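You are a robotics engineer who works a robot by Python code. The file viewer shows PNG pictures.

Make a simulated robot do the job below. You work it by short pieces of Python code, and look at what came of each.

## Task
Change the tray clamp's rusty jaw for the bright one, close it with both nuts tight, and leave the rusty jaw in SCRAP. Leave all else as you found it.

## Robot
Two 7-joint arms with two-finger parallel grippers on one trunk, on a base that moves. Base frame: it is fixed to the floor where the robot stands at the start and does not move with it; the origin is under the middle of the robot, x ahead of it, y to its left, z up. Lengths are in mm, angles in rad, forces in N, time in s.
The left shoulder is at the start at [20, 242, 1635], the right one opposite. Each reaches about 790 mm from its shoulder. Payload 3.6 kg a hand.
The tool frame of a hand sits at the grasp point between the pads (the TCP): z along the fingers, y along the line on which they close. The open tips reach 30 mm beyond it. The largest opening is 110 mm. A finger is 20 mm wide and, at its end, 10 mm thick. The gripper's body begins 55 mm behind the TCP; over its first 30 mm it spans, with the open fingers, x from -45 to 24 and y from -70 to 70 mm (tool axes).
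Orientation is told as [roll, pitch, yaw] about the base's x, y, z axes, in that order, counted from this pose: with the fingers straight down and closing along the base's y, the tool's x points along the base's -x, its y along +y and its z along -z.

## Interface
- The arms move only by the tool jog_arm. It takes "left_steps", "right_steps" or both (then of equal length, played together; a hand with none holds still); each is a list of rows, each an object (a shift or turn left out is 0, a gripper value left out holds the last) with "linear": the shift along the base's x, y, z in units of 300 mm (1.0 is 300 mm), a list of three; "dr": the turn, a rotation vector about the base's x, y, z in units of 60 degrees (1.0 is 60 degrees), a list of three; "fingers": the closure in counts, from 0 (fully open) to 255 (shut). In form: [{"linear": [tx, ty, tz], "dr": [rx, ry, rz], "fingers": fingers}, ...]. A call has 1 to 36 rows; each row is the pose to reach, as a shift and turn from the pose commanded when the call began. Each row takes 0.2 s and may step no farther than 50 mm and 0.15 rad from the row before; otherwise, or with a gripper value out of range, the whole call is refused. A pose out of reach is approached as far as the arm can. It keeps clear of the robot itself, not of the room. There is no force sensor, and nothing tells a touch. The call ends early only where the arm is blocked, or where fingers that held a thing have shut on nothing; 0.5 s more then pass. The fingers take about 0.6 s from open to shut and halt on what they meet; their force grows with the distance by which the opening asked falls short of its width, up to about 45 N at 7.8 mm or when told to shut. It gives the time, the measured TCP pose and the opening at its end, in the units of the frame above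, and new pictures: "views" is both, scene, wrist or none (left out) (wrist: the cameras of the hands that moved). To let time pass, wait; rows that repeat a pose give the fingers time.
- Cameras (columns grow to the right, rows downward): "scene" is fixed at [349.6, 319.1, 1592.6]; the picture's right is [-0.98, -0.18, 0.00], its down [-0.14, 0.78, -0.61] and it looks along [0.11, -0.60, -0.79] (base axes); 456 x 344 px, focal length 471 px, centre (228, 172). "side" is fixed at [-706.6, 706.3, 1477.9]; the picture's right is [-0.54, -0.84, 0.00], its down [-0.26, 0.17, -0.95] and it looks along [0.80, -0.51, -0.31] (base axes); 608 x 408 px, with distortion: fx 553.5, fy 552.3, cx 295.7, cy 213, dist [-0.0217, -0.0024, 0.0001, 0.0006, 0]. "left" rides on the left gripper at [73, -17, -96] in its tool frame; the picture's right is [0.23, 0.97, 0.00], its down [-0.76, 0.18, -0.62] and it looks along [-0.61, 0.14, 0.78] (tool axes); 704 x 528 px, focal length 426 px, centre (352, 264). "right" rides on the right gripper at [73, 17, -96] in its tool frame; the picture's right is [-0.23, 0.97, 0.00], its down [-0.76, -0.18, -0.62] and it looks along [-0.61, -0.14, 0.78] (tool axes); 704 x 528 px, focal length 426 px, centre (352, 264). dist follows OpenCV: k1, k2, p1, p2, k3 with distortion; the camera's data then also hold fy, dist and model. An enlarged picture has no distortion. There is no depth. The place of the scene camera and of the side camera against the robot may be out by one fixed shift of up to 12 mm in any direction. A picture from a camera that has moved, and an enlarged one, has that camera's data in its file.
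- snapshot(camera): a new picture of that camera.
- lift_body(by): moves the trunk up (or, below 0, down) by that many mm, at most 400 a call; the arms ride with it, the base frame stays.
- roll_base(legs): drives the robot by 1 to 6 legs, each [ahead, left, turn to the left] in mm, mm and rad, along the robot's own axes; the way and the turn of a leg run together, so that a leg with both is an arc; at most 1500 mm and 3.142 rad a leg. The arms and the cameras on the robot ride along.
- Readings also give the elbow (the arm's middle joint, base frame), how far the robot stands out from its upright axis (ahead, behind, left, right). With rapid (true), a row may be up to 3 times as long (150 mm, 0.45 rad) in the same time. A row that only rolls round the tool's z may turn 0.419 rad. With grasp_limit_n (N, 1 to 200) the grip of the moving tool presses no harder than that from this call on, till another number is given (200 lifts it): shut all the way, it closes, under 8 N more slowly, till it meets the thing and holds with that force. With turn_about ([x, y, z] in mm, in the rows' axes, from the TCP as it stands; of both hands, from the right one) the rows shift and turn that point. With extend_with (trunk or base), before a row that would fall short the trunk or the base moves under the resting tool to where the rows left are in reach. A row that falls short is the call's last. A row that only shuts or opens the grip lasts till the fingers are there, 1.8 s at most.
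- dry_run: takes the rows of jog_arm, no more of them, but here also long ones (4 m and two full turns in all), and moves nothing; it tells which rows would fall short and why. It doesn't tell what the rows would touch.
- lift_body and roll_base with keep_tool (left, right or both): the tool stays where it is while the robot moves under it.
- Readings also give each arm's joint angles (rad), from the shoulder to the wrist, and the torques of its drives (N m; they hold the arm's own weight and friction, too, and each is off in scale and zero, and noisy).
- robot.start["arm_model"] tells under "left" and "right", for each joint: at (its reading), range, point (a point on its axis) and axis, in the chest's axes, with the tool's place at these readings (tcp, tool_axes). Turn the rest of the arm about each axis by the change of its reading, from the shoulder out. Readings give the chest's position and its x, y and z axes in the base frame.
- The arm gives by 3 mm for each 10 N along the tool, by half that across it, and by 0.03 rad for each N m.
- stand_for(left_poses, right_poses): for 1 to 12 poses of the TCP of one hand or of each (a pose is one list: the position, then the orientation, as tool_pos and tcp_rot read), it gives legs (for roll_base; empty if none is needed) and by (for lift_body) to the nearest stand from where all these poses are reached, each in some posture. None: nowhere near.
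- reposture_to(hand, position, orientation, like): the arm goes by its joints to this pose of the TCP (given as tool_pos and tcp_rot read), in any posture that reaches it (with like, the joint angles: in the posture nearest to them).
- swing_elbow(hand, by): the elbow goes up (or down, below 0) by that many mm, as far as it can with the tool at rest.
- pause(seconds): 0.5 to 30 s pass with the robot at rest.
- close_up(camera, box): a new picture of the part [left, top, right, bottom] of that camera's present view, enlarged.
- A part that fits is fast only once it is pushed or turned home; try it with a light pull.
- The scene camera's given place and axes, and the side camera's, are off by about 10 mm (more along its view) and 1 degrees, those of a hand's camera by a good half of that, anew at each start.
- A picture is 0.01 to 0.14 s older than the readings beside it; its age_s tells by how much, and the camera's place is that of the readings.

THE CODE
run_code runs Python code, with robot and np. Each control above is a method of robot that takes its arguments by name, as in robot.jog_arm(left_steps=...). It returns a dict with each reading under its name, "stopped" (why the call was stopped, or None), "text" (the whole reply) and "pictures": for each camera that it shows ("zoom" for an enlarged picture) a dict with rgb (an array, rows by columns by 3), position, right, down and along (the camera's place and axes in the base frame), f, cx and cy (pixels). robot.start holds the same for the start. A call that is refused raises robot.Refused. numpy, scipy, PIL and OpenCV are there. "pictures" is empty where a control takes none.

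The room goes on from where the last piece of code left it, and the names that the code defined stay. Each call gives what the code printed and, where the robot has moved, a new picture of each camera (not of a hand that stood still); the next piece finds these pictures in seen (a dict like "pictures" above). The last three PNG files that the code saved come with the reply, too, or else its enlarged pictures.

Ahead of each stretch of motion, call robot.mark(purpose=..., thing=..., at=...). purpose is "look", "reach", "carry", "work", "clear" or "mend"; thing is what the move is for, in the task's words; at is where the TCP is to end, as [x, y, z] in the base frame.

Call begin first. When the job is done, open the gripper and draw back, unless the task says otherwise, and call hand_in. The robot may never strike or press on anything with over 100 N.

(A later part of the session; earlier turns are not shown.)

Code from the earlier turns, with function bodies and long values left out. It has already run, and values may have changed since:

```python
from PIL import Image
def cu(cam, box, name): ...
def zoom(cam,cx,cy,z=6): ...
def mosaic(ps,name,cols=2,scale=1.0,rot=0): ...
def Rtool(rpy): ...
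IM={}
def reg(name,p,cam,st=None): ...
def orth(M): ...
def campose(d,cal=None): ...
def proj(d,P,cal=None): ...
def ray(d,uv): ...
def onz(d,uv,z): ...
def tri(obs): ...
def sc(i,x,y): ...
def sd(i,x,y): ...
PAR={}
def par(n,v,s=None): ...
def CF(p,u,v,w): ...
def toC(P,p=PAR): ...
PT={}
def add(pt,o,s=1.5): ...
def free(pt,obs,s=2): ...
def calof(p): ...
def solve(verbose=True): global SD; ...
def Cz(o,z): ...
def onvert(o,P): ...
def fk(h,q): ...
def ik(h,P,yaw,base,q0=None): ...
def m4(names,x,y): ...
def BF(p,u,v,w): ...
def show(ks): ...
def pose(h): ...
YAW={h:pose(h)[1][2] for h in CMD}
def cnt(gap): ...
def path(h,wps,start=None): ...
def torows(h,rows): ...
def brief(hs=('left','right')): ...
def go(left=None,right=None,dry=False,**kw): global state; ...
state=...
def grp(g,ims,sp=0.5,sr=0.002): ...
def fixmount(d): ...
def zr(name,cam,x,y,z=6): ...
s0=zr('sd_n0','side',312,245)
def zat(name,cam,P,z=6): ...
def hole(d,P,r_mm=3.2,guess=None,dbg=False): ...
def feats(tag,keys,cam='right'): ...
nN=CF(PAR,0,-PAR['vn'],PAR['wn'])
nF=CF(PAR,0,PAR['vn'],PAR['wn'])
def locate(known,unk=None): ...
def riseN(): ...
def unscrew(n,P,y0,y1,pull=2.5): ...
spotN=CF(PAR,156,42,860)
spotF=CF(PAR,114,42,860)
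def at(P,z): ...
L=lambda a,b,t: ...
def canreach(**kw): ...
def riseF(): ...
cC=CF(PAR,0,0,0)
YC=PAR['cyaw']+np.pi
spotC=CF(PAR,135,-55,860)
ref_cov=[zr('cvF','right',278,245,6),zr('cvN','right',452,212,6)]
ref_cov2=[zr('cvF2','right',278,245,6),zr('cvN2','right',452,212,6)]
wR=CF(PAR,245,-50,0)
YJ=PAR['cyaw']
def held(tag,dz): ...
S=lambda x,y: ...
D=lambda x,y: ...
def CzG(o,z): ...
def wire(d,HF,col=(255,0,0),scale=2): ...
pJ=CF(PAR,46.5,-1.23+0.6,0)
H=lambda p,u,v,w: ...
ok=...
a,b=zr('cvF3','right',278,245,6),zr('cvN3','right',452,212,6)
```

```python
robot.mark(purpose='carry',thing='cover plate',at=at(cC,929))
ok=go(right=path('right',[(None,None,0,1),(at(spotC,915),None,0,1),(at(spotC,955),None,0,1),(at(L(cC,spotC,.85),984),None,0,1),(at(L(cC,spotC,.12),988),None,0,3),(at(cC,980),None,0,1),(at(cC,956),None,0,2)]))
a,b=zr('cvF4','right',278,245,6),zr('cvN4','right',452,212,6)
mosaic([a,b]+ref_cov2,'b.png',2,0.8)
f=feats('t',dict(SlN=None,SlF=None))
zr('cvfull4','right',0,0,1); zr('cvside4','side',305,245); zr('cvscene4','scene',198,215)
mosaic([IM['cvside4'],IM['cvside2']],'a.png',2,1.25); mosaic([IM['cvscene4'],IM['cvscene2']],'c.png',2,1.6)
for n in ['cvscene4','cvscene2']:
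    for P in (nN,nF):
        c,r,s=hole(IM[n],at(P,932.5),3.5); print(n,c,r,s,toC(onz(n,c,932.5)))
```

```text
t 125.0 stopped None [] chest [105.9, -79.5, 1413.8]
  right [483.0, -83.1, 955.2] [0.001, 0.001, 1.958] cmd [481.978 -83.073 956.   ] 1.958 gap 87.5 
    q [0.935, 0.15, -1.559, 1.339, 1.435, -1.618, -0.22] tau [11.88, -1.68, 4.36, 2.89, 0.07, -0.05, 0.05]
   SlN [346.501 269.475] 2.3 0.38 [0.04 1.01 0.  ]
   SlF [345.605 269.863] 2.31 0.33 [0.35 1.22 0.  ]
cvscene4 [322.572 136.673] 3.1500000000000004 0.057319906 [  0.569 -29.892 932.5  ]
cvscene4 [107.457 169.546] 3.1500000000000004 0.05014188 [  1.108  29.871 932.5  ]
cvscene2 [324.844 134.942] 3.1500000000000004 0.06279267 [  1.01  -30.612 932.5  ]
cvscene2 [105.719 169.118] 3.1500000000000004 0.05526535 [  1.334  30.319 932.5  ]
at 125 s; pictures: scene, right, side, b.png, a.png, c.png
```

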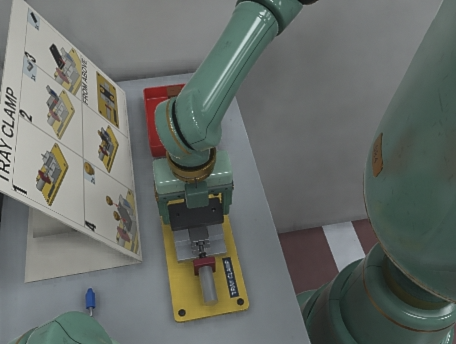

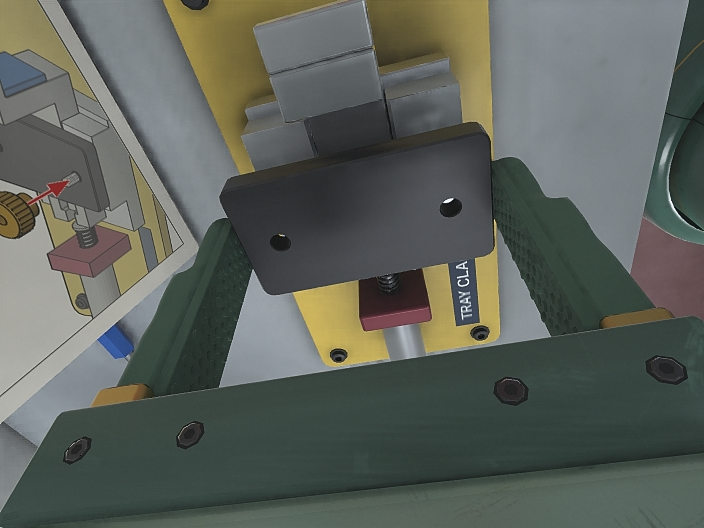

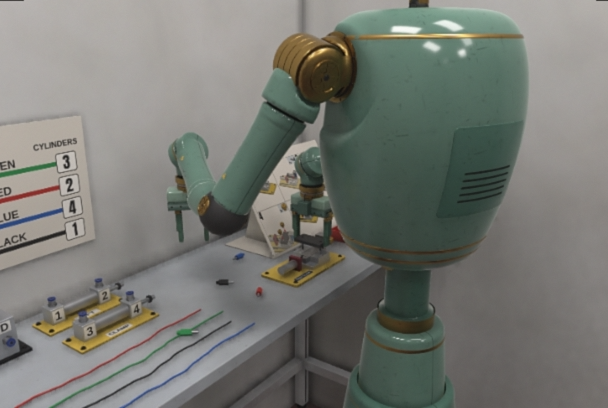

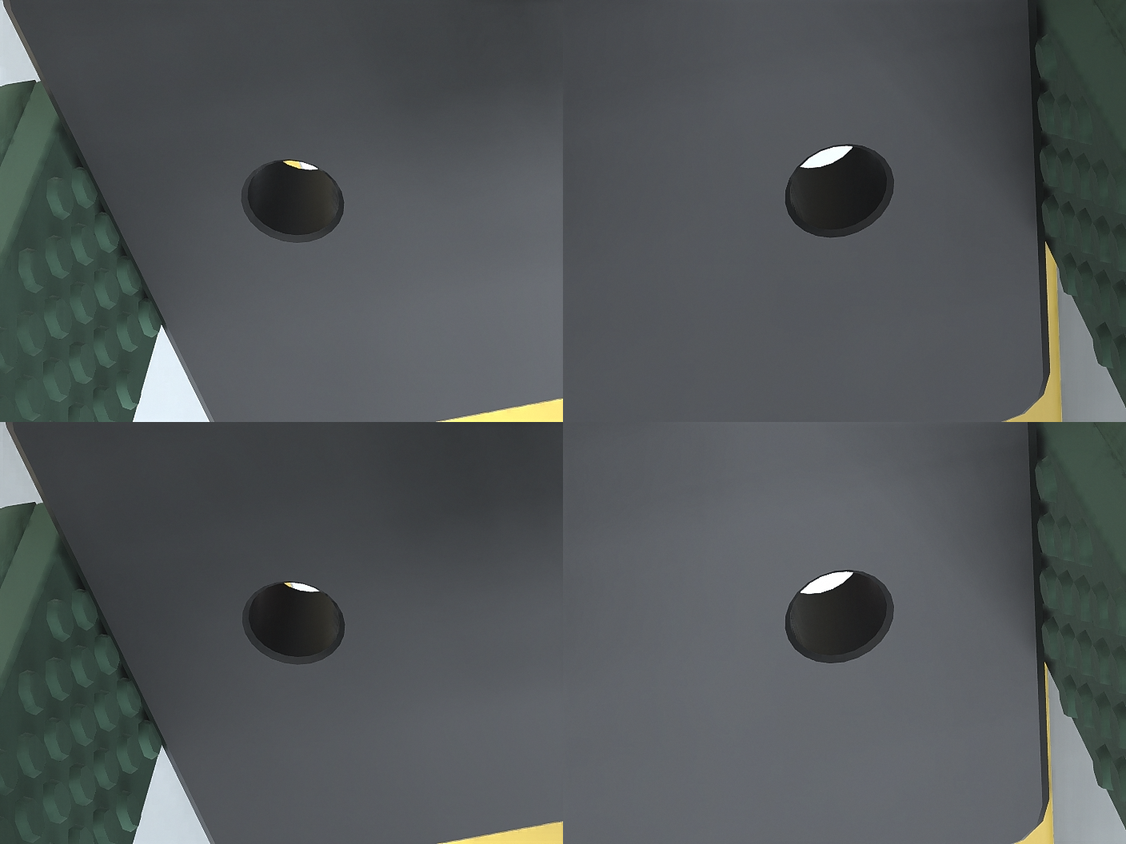

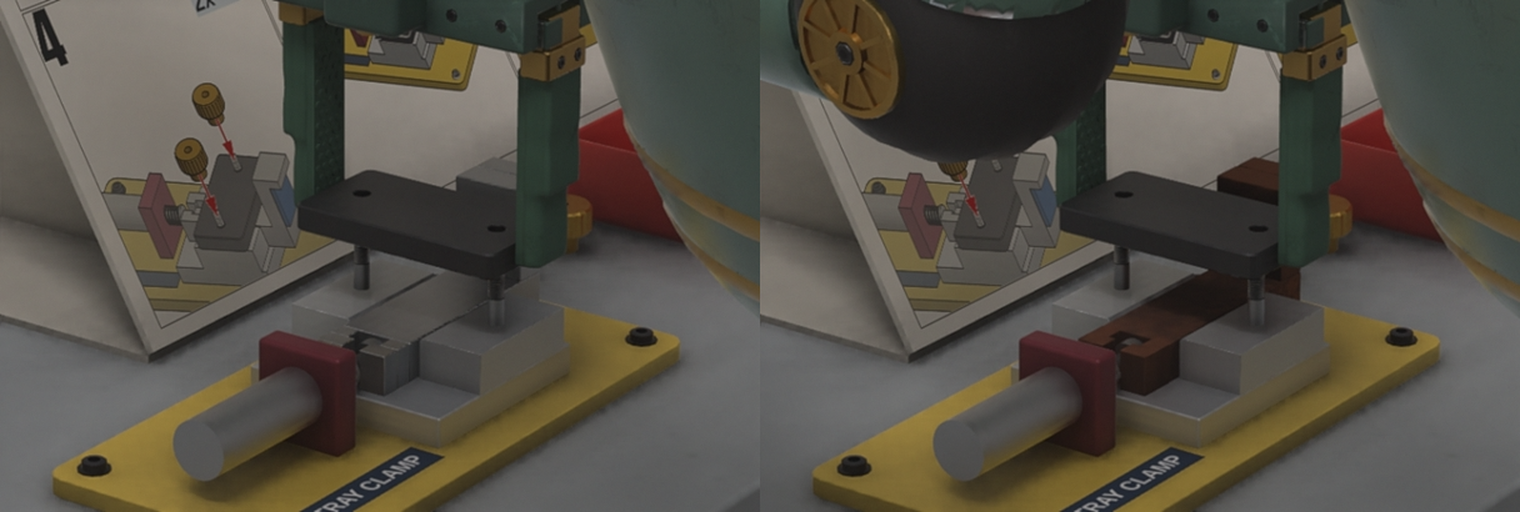

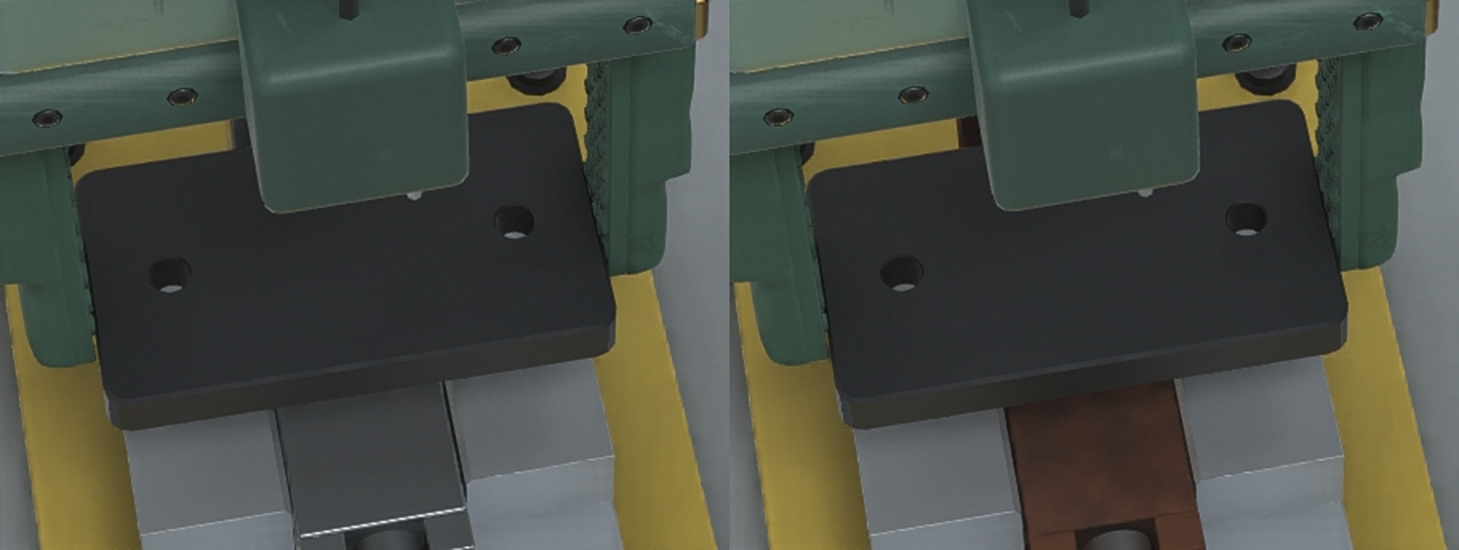

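```python
ok=go(right=path('right',[(at(cC,945),None,0,4)]))
if ok and state['right_tool_pos'][2]<946.5:
    ok=go(right=path('right',[(at(cC,928.3),None,0,4)]))
a,b=zr('cvF5','right',278,245,6),zr('cvN5','right',452,212,6)
mosaic([a,b]+ref_cov,'b.png',2,0.8)
```

```text
t 126.1 stopped None [] chest [106.0, -79.4, 1413.7]
  right [482.0, -82.9, 943.7] [0.001, 0.003, 1.958] cmd [481.978 -83.073 945.   ] 1.958 gap 87.5 
    q [0.918, 0.138, -1.562, 1.304, 1.408, -1.588, -0.246] tau [11.44, -2.23, 4.15, 3.22, 0.01, 0.03, 0.09]
t 127.4 stopped None [] chest [105.6, -79.5, 1413.8]
  right [481.9, -83.8, 928.0] [0.007, 0.003, 1.96] cmd [481.978 -83.073 928.3  ] 1.958 gap 87.5 
    q [0.894, 0.117, -1.564, 1.243, 1.382, -1.548, -0.291] tau [10.93, -2.12, 3.78, 2.98, -0.14, 0.18, 0.1]
at 127 s; pictures: scene, right, side, b.png
```

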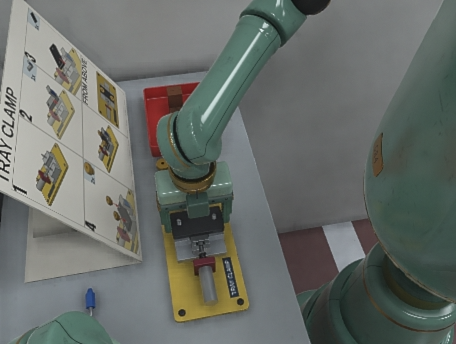

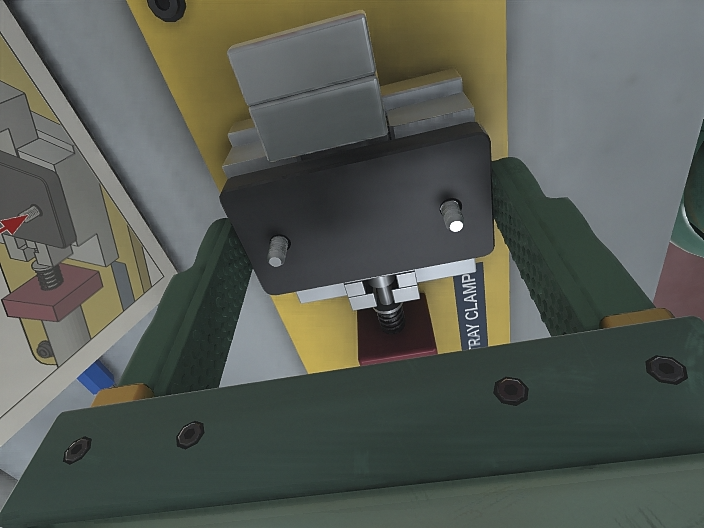

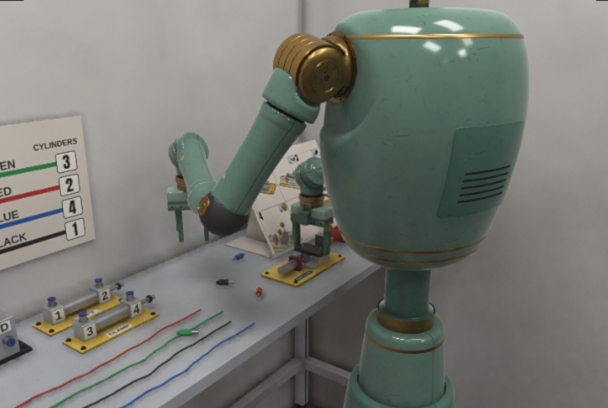

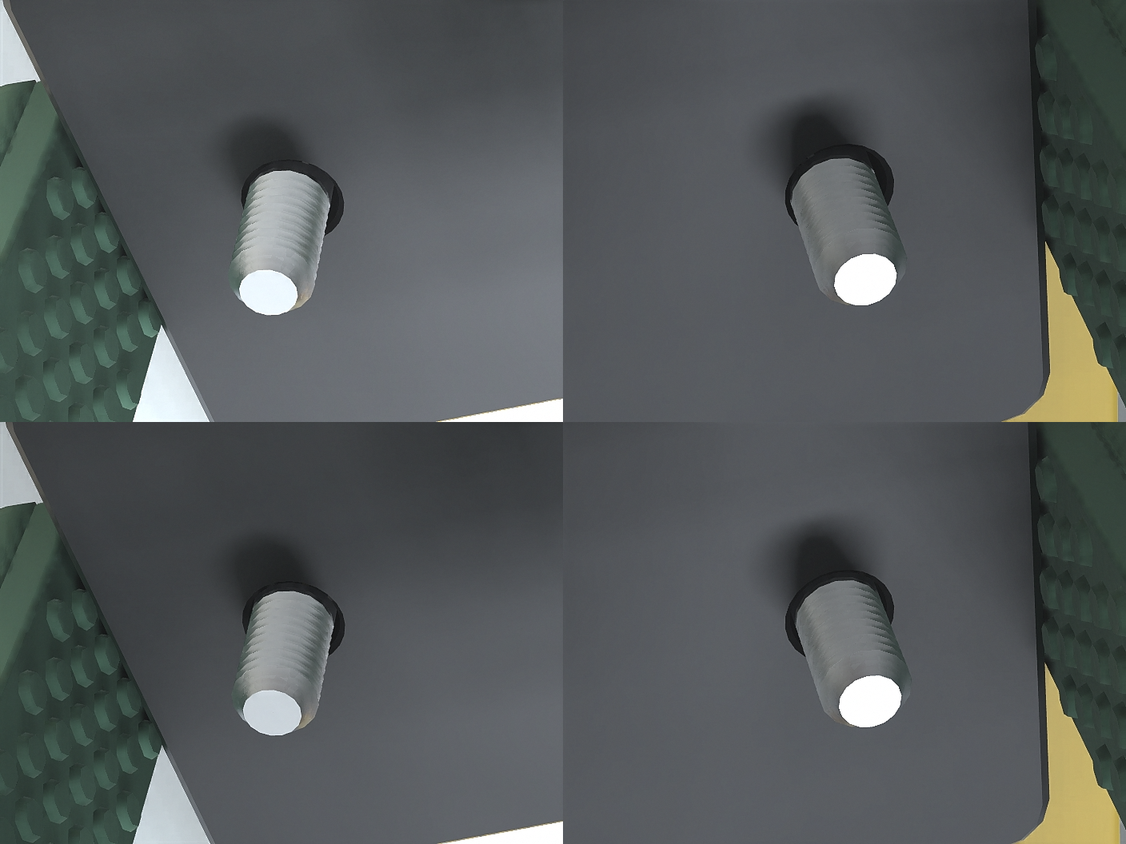

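```python
robot.mark(purpose='reach',thing='far nut',at=at(spotF,897))
ok=go(right=path('right',[(None,None,102,1),(at(cC,960),None,102,1),(at(L(cC,spotF,.15),984),YC,102,1),(at(L(cC,spotF,.9),980),YC,40,2),(at(spotF,955),YC,40,1),(at(spotF,925),YC,40,1),(at(spotF,908),YC,40,1),(at(spotF,896.8),YC,40,2)]))
f=feats('t',dict(nutF=at(spotF,879),nutN=at(spotN,879),SrF=None,SrN=None))
x=locate([(f[k],PT[k](PAR,None)) for k in ('SrF','SrN')])
def intool(o,zt):
    d=IM[o[0]]; oo,v=ray(*o); oo=d['tR'].T@(oo-d['tp']); v=d['tR'].T@v; return oo+v*(zt-oo[2])/v[2]
print(intool(f['nutF'],IM['tnutF']['tp'][2]+x[2]-878.8))
```

```text
t 130.0 stopped None [] chest [105.9, -79.5, 1413.8]
  right [564.2, -171.8, 895.9] [0.001, 0.002, 1.961] cmd [ 563.888 -172.798  896.8  ] 1.958 gap 40.9 
    q [0.894, 0.157, -1.445, 0.888, 1.389, -1.365, -0.766] tau [12.73, -0.7, 3.16, 2.57, -0.07, -0.02, 0.04]
   nutF [348.265 271.266] 3.22 0.7 [-0.16  0.44  0.  ]
   nutN [341.603 279.856] 3.28 0.33 [0.12 0.65 0.  ]
   SrF [342.137 282.377] 2.31 0.49 [0.05 1.74 0.  ]
   SrN [339.168 286.723] 2.31 0.55 [-0.58  1.71  0.  ]
  tool [ 563.754 -173.031  895.307] rot err [ 0.    -0.001  0.001] dz 0.0 cost 1.1
[ 0.604  0.383 16.507]
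at 130 s; pictures: scene, right, side, a.png
```

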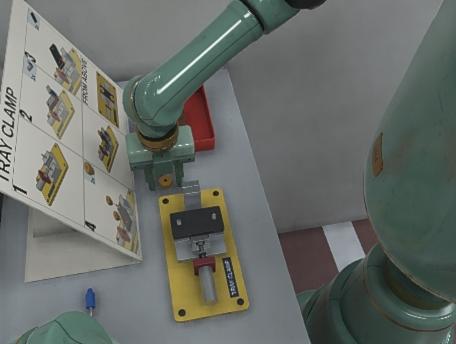

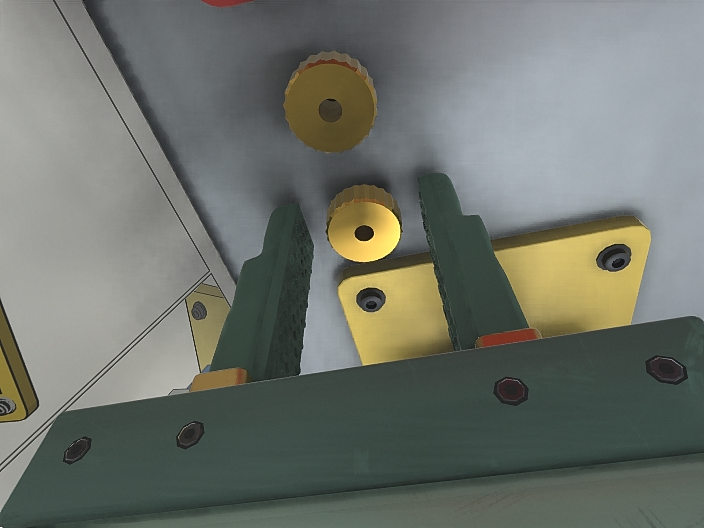

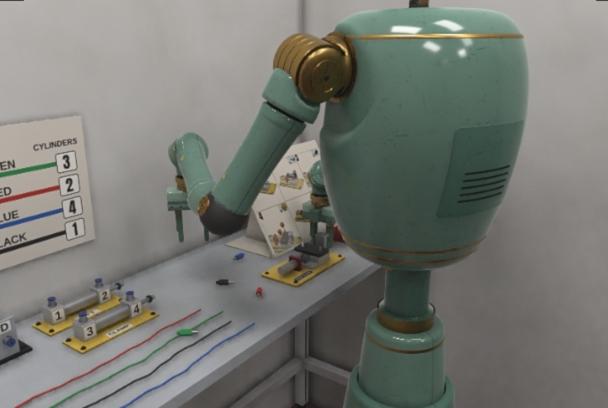

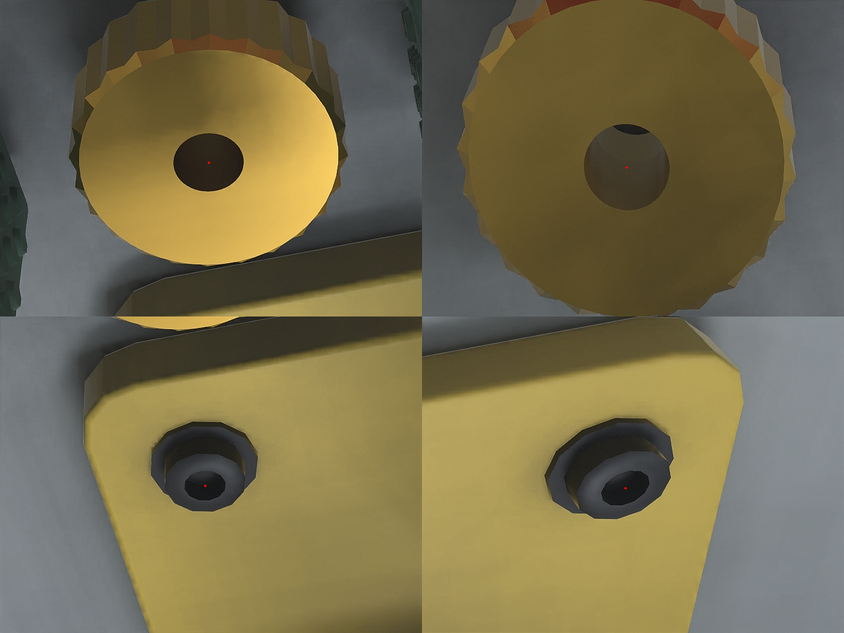

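```python
robot.mark(purpose='carry',thing='far nut',at=at(nF,946))
ok=go(right=path('right',[(None,None,0,1),(at(spotF,920),None,0,1),(at(spotF,955),2.25,0,1),(at(L(nF,spotF,.87),984),2.6,0,1),(at(L(nF,spotF,.08),988),4.15,0,4),(at(nF,978),4.45,0,1),(at(nF,966),4.5,0,1),(at(nF,957.5),4.5,0,2)]),rapid=True)
f=feats('t',dict(nutF=at(nF,939.6),SrF=None))
x=locate([(f['SrF'],PT['SrF'](PAR,None))],(f['nutF'],nF))
print(intool(f['nutF'],16.5))
a=zr('tsc','scene',185,212); b=zr('tsd','side',305,245)
c,r,s=hole(a,at(nF,939.6)); print('scene',c,r,s,onz(a,c,939.6)-nF)
mosaic([a],'b.png',1,2); mosaic([b['rgb'][90:260,220:450]],'c.png',1,4)
```

```text
t 133.0 stopped None [] chest [108.0, -79.4, 1416.1]
  right [510.2, -72.0, 956.4] [-0.002, -0.003, -1.785] cmd [509.699 -71.778 957.5  ] 4.5 gap 24.7 
    q [0.972, 0.073, -1.555, 1.176, 1.466, -1.574, -2.862] tau [11.63, -2.02, 4.02, 2.72, 0.0, 0.1, 0.12]
   nutF [360.805 266.436] 3.29 0.7 [ 0.14 -0.65  0.  ]
   SrF [350.378 269.37 ] 2.31 0.26 [-0.38 -0.79  0.  ]
  tool [510.177 -70.806 957.316] rot err [-0.    -0.001  0.001] dz 14.43 cost 1.6
[ 0.086 -0.024 16.5  ]
scene [181.971 176.385] 3.1875000000000004 0.18566963 [ 0.65  -0.14  14.812]
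at 133 s; pictures: scene, right, side, a.png, b.png, c.png
```

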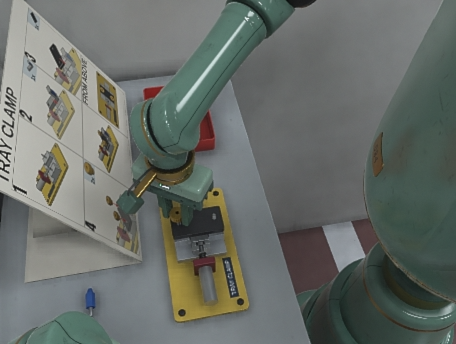

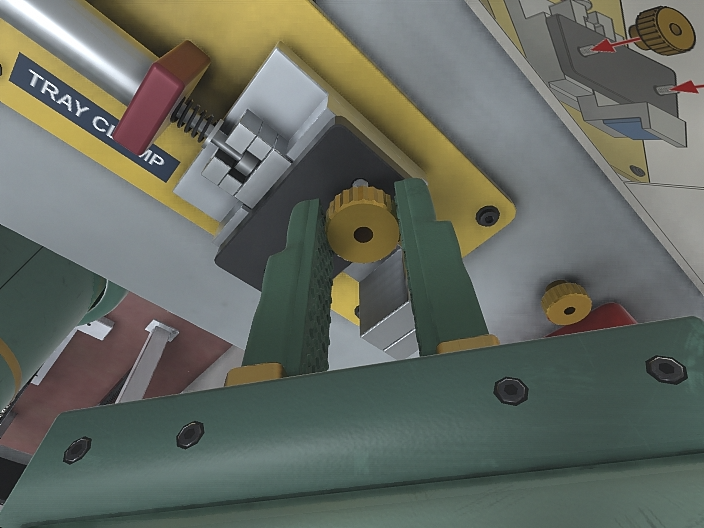

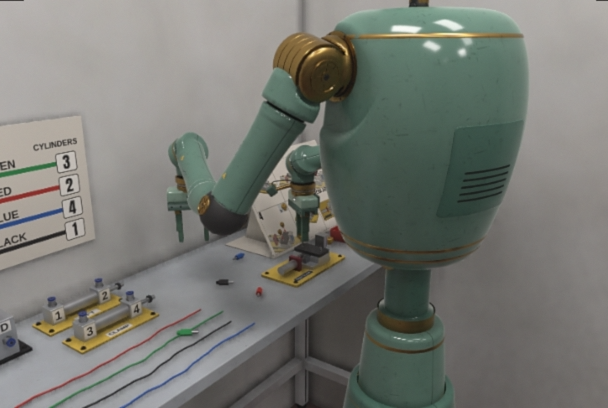

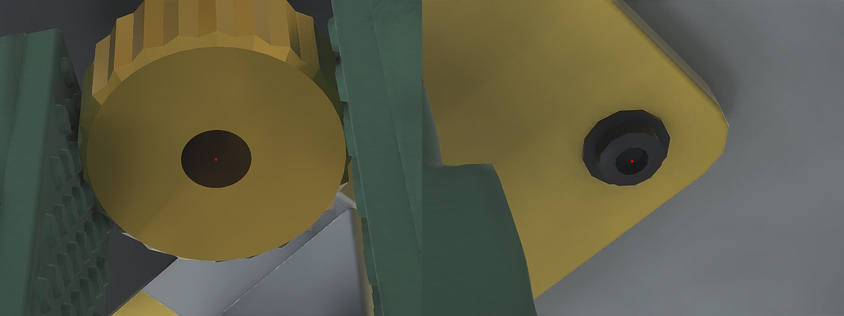

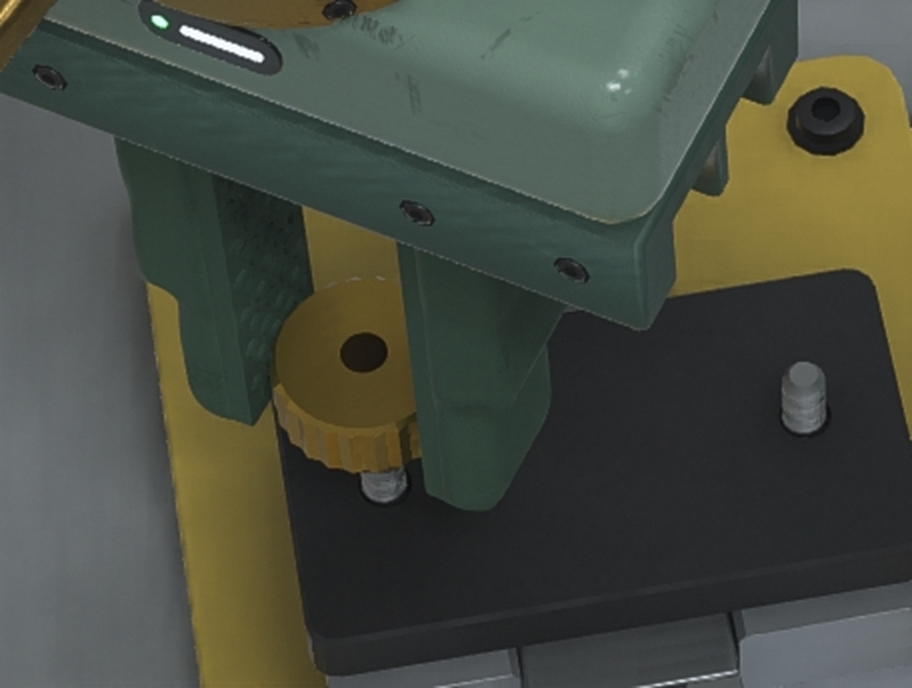

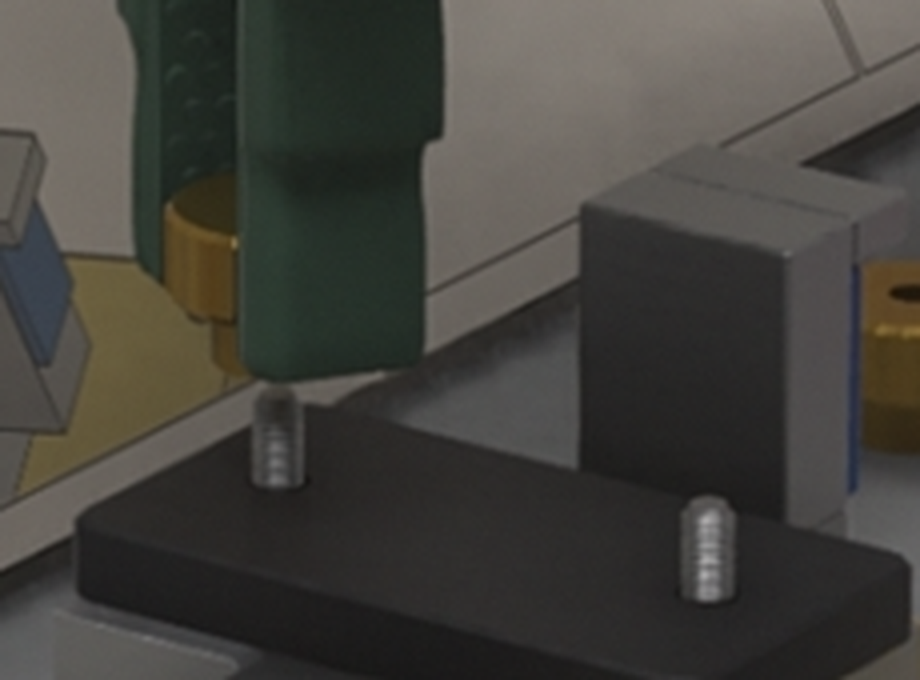

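```python
pF=nF+[-0.3,-0.15,0]
ok=go(right=path('right',[(at(pF,949.5),None,0,3)]))
def scz(P,dz):
    a=zr('tsc','scene',197,212); c,r,s=hole(a,P+[0,0,dz]); Q=onvert(('tsc',c),P); print('  scene: nut top',Q-P,round(r,2),round(float(s),2)); return Q[2]-P[2]
for n,P in (('sc0',nN),('sc0',nF),('sc_n0',nF)):
    c,r,s=hole(IM[n],P); print('ref',n,onvert((n,c),P)-P)
dz=scz(nF,7)
if ok and dz<8.5:
    ok=go(right=path('right',[(at(nF,944.3),None,0,2)])); dz=scz(nF,4)
b=zr('tsd','side',305,245); mosaic([b['rgb'][90:260,220:450]],'c.png',1,4)
```

```text
t 133.9 stopped None [] chest [108.0, -79.5, 1416.0]
  right [509.8, -70.9, 947.9] [-0.002, -0.003, -1.787] cmd [509.399 -71.928 949.5  ] 4.5 gap 24.7 
    q [0.958, 0.063, -1.557, 1.148, 1.45, -1.553, -2.88] tau [11.52, -2.18, 4.32, 2.75, -0.03, 0.12, 0.11]
ref sc0 [-0.034 -0.007 -0.044]
ref sc0 [ 0.068  0.025 -0.127]
ref sc_n0 [ 0.062  0.023 -0.148]
  scene: nut top [0.218 0.081 7.053] 3.16 0.19
t 134.6 stopped None [] chest [104.5, -80.3, 1415.4]
  right [508.7, -72.3, 945.3] [-0.002, -0.003, -1.787] cmd [509.699 -71.778 944.3  ] 4.5 gap 24.7 
    q [0.953, 0.058, -1.557, 1.131, 1.443, -1.543, -2.894] tau [9.73, -1.93, 3.01, 1.7, -0.22, 0.33, -0.04]
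  scene: nut top [0.051 0.019 3.813] 3.19 0.18
at 135 s; pictures: scene, right, side, c.png
```

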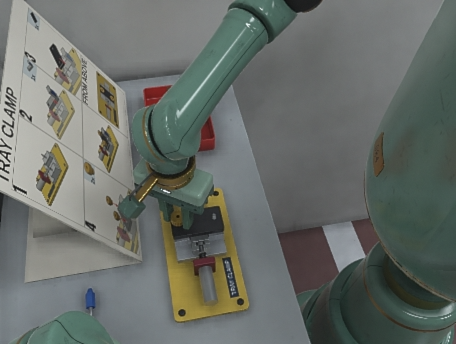

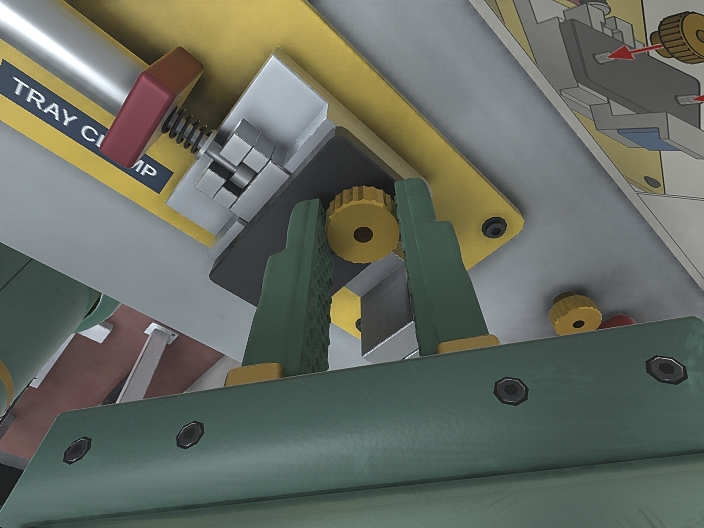

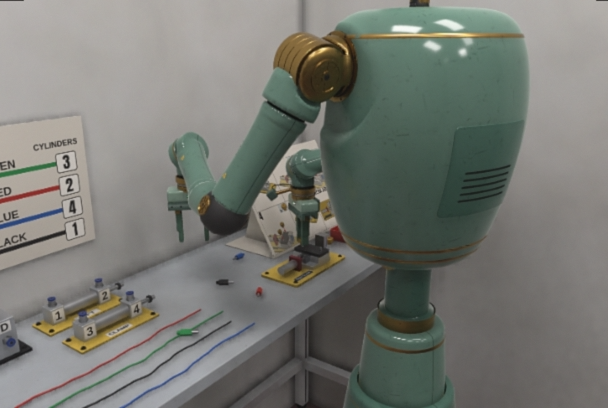

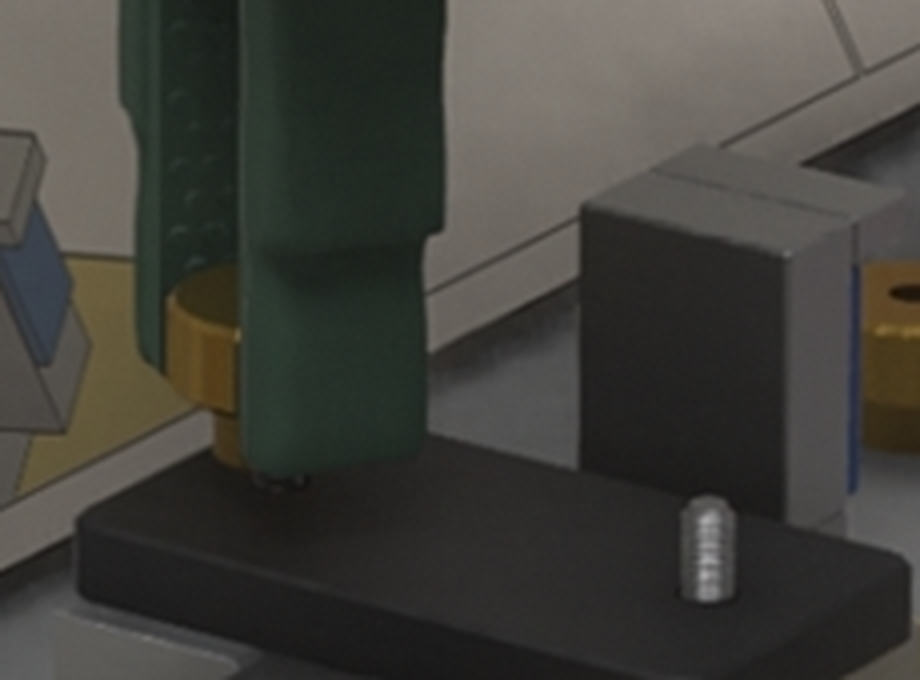

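```python
robot.mark(purpose='work',thing='far nut (screw on)',at=at(nF,942))
ok=go(right=path('right',[(None,4.3,0,1),(None,-1.25,0,None)]))
dz=scz(nF,3)
b=zr('tsd','side',312,245); mosaic([b['rgb'][130:260,200:400],s0['rgb'][130:260,200:400]],'c.png',2,4); mosaic([IM['tsc']],'b.png',1,2)
```

```text
t 138.0 stopped None [] chest [105.4, -79.9, 1414.2]
  right [511.1, -71.5, 943.9] [-0.002, -0.002, -1.247] cmd [509.699 -71.778 944.3  ] -1.25 gap 24.7 
    q [0.709, 0.002, -1.127, 1.134, 1.18, -1.805, 2.775] tau [9.48, -3.12, 2.9, 3.73, -0.11, 0.13, 0.06]
  scene: nut top [0.07  0.026 2.909] 3.18 0.18
at 138 s; pictures: scene, right, side, c.png, b.png
```

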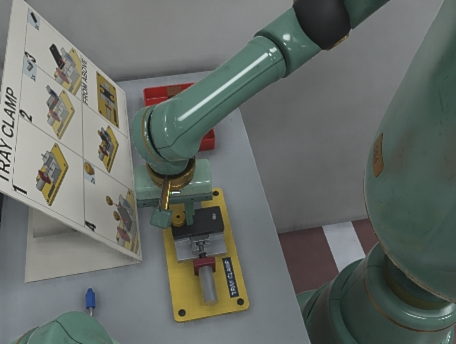

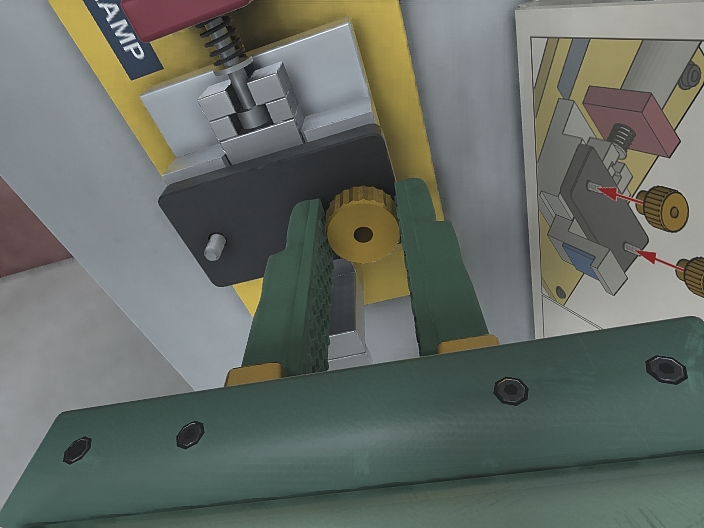

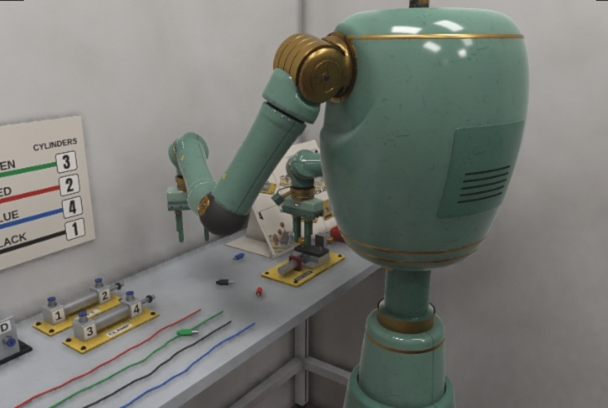

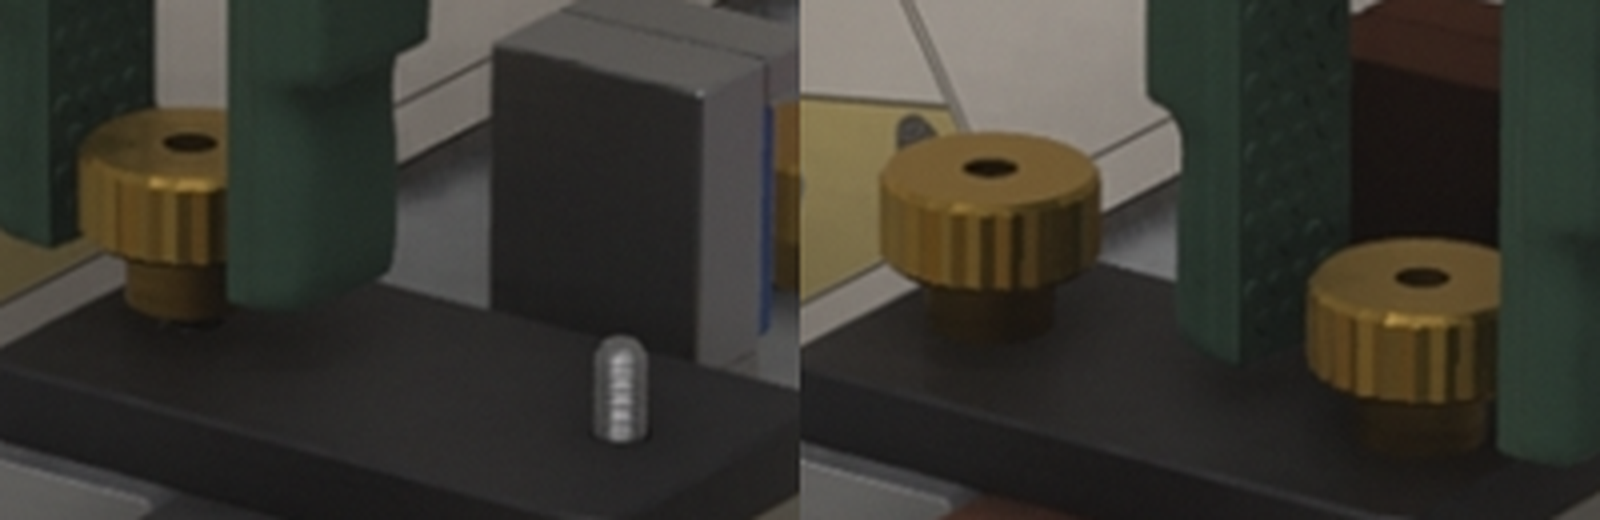

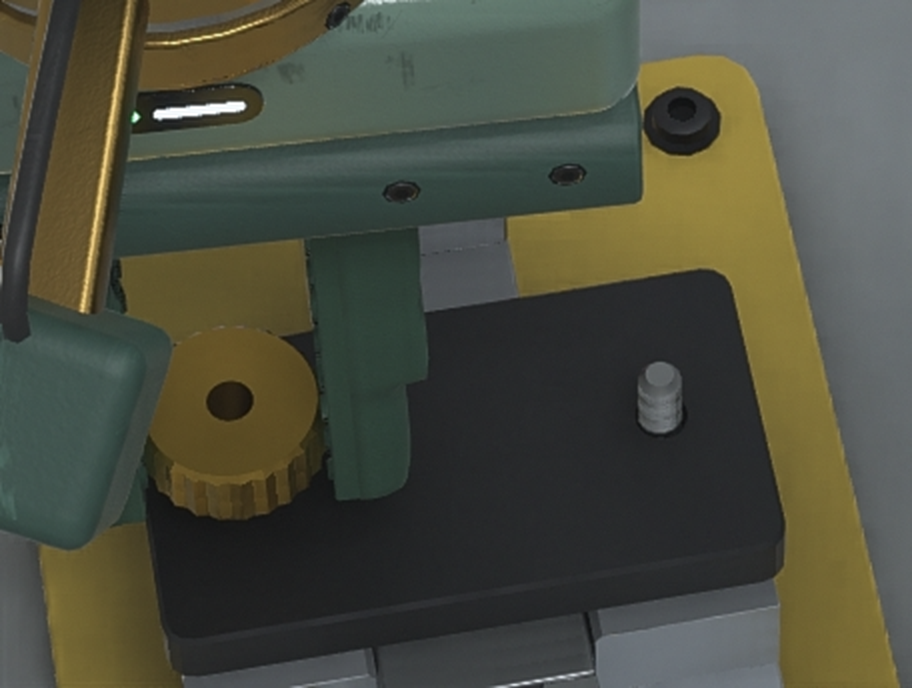

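```python
def screw(P,dz,y0,y1,n=None):
    z=942.8+dz; y=YAW['right']
    return go(right=path('right',[(None,None,35,1),(at(P,z),y+0.14,35,1),(None,y0,35,None),(None,None,0,1),(at(P,z-1.0),y0-0.14,0,1),(None,y1,0,n)]))
for i in range(3):
    ok=screw(nF,dz,4.5,-1.25); d2=scz(nF,dz-0.9)
    good=abs(dz-d2-0.915)<0.3; dz=d2
    if not ok or not good: break
```

```text
t 145.7 stopped None [] chest [106.0, -78.5, 1413.8]
  right [510.3, -70.8, 943.2] [0.002, -0.001, -1.254] cmd [509.699 -71.778 944.709] -1.25 gap 24.7 
    q [0.703, 0.002, -1.124, 1.138, 1.169, -1.801, 2.779] tau [9.21, -3.46, 2.5, 3.98, 0.43, -0.17, 0.16]
  scene: nut top [0.012 0.004 1.999] 3.19 0.17
t 153.4 stopped None [] chest [106.4, -78.4, 1413.8]
  right [511.1, -71.4, 941.5] [0.0, -0.001, -1.255] cmd [509.699 -71.778 943.799] -1.25 gap 24.7 
    q [0.705, 0.002, -1.129, 1.134, 1.171, -1.796, 2.78] tau [10.03, -3.62, 3.21, 4.19, 0.34, -0.17, 0.03]
  scene: nut top [0.054 0.02  1.083] 3.19 0.17
t 161.5 stopped None [] chest [106.1, -78.4, 1414.3]
  right [511.3, -72.3, 941.5] [0.002, 0.004, -1.247] cmd [509.699 -71.778 942.883] -1.25 gap 24.7 
    q [0.709, 0.005, -1.138, 1.131, 1.176, -1.78, 2.766] tau [12.74, -2.64, 3.61, 5.02, -0.32, -0.37, 0.04]
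  scene: nut top [0.053 0.02  0.216] 3.19 0.16
at 162 s; pictures: scene, side, 270_zoom.png, 272_zoom.png, 274_zoom.png
```

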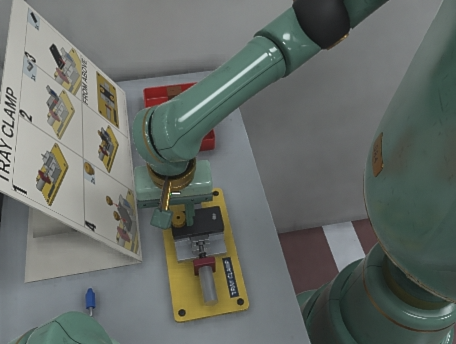

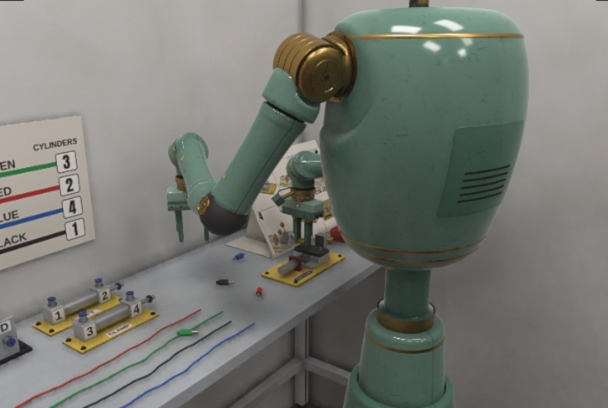

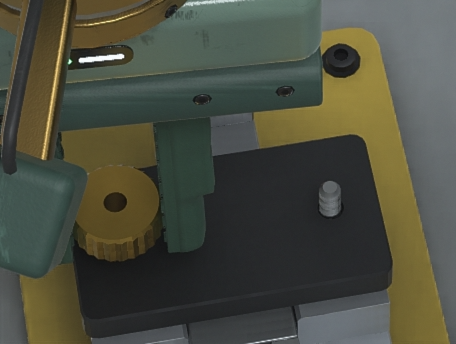

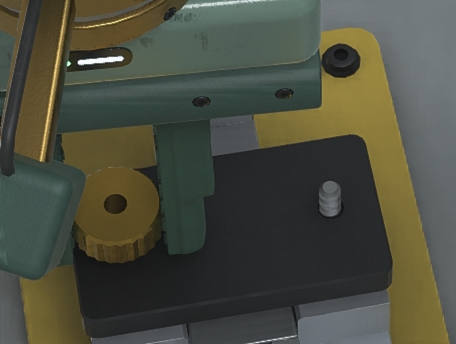

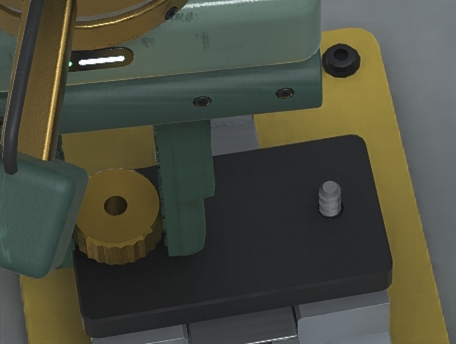

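```python
ok=screw(nF,dz,2.2,0.35,6); scz(nF,0)
k0=zr('k0','right',363,222,5)
ks=[k0]
for i in range(3):
    if abs(state['right_joint torques'][6])>0.45 or not ok: break
    ok=go(right=path('right',[(None,YAW['right']-0.3,0,3)])); scz(nF,0); ks.append(zr('k1','right',363,222,5))
mosaic(ks,'a.png',2,0.8)
```

```text
t 166.6 stopped None [] chest [104.9, -80.3, 1415.1]
  right [509.3, -70.9, 943.2] [0.001, 0.001, 0.345] cmd [509.699 -71.778 942.016] 0.35 gap 24.1 
    q [0.813, 0.04, -1.321, 1.129, 1.297, -1.684, 1.222] tau [10.61, -2.43, 3.44, 3.87, -0.2, 0.21, 0.08]
  scene: nut top [1.772 0.669 3.133] 3.3 0.02
t 167.5 stopped None [] chest [105.2, -80.2, 1415.0]
  right [509.3, -70.8, 943.1] [0.001, 0.0, 0.049] cmd [509.699 -71.778 942.016] 0.05 gap 24.1 
    q [0.792, 0.035, -1.288, 1.133, 1.276, -1.705, 1.513] tau [10.94, -2.84, 3.65, 3.12, -0.19, 0.11, 0.17]
  scene: nut top [ 1.278  0.481 -1.397] 3.14 0.02
t 168.6 stopped None [] chest [105.3, -80.2, 1415.0]
  right [509.4, -70.6, 943.1] [0.001, 0.001, -0.244] cmd [509.699 -71.778 942.016] -0.25 gap 24.1 
    q [0.773, 0.028, -1.251, 1.131, 1.253, -1.726, 1.796] tau [10.94, -2.69, 3.35, 3.34, 0.02, 0.17, 0.44]
  scene: nut top [-0.371 -0.138 -0.132] 2.85 0.06
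t 169.5 stopped None [] chest [105.4, -80.4, 1415.0]
  right [511.4, -71.2, 943.0] [-0.002, 0.002, -0.532] cmd [509.699 -71.778 942.016] -0.55 gap 24.5 
    q [0.754, 0.017, -1.213, 1.124, 1.229, -1.749, 2.073] tau [10.52, -3.53, 3.38, 3.62, 0.13, 0.44, 0.9]
  scene: nut top [ 0.066  0.024 -0.162] 3.19 0.14
at 169 s; pictures: scene, right, side, a.png
```

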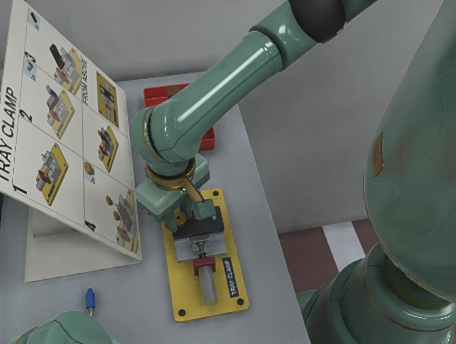

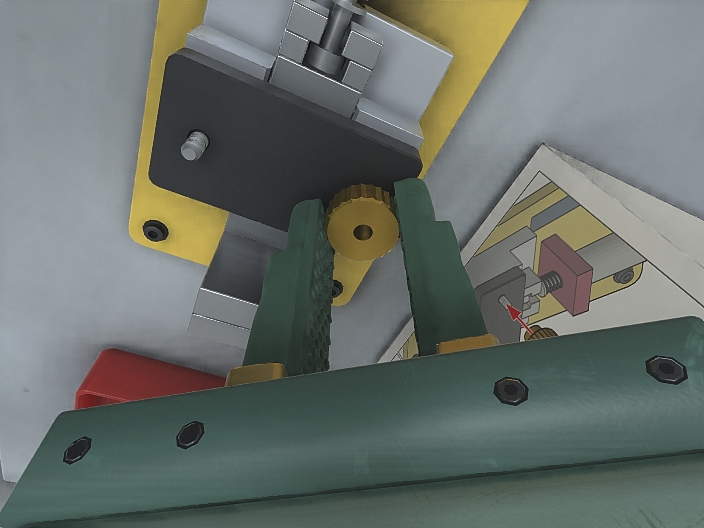

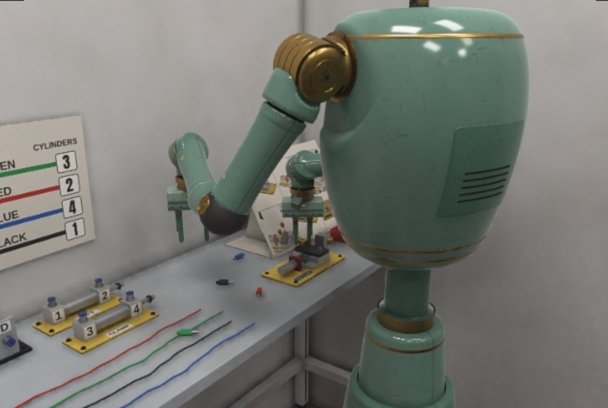

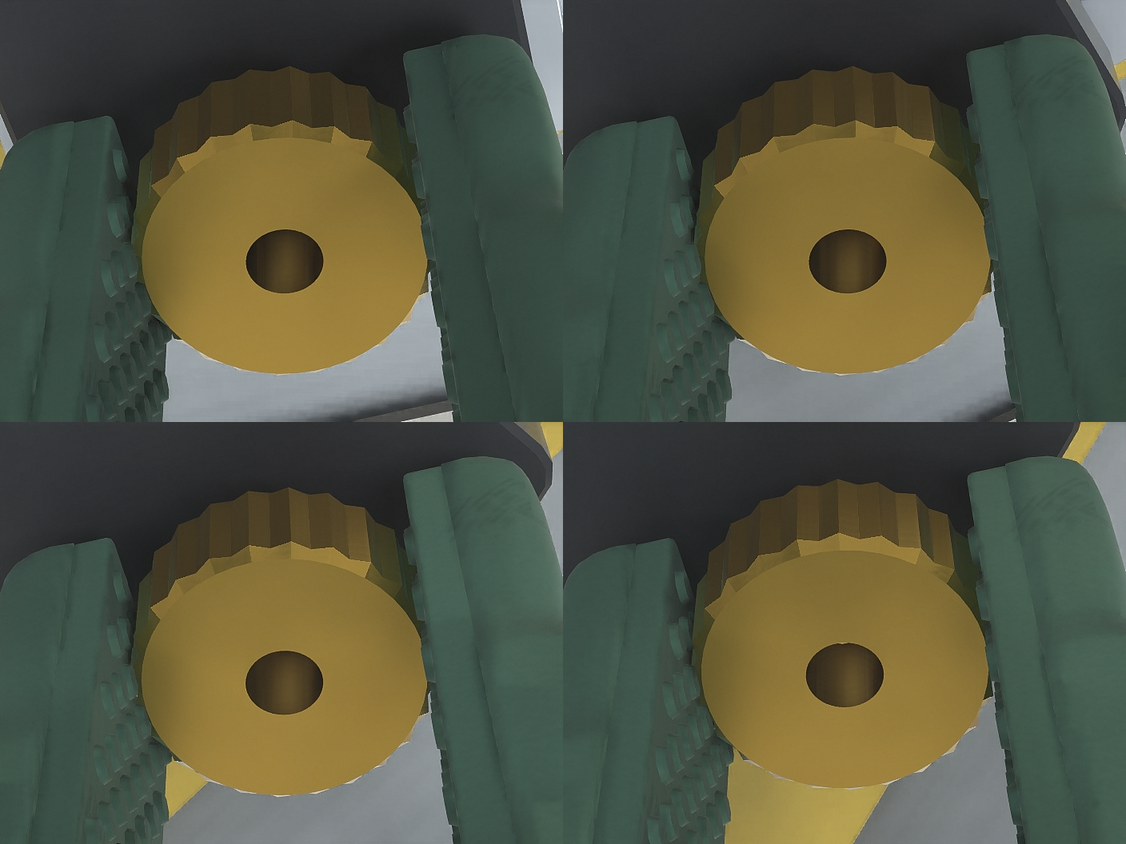

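```python
robot.mark(purpose='reach',thing='near nut',at=at(spotN,897))
ok=go(right=path('right',[(None,None,38,1),(at(nF,965),-0.4,38,1),(at(L(nF,spotN,.1),985),0.0,38,1),(at(L(nF,spotN,.9),980),1.6,38,4),(at(spotN,955),YC,38,1),(at(spotN,925),YC,38,1),(at(spotN,908),YC,38,1),(at(spotN,896.8),YC,38,2)]),rapid=True)
f=feats('t',dict(nutN=at(spotN,879))); print(intool(f['nutN'],16.5)); scz(nF,0)
```

```text
t 172.5 stopped None [] chest [106.3, -79.7, 1413.6]
  right [579.7, -213.0, 896.4] [0.003, 0.002, 1.959] cmd [ 579.736 -211.694  896.8  ] 1.958 gap 38.2 
    q [0.838, 0.192, -1.25, 0.848, 1.312, -1.422, -0.89] tau [12.21, -0.11, 2.93, 2.85, -0.04, -0.01, 0.09]
   nutN [361.909 241.141] 3.2 0.7 [-0.6  -1.41  0.  ]
[ 0.775  0.412 16.5  ]
  scene: nut top [ 0.074  0.028 -0.157] 3.19 0.15
at 172 s; pictures: scene, right, side, a.png
```

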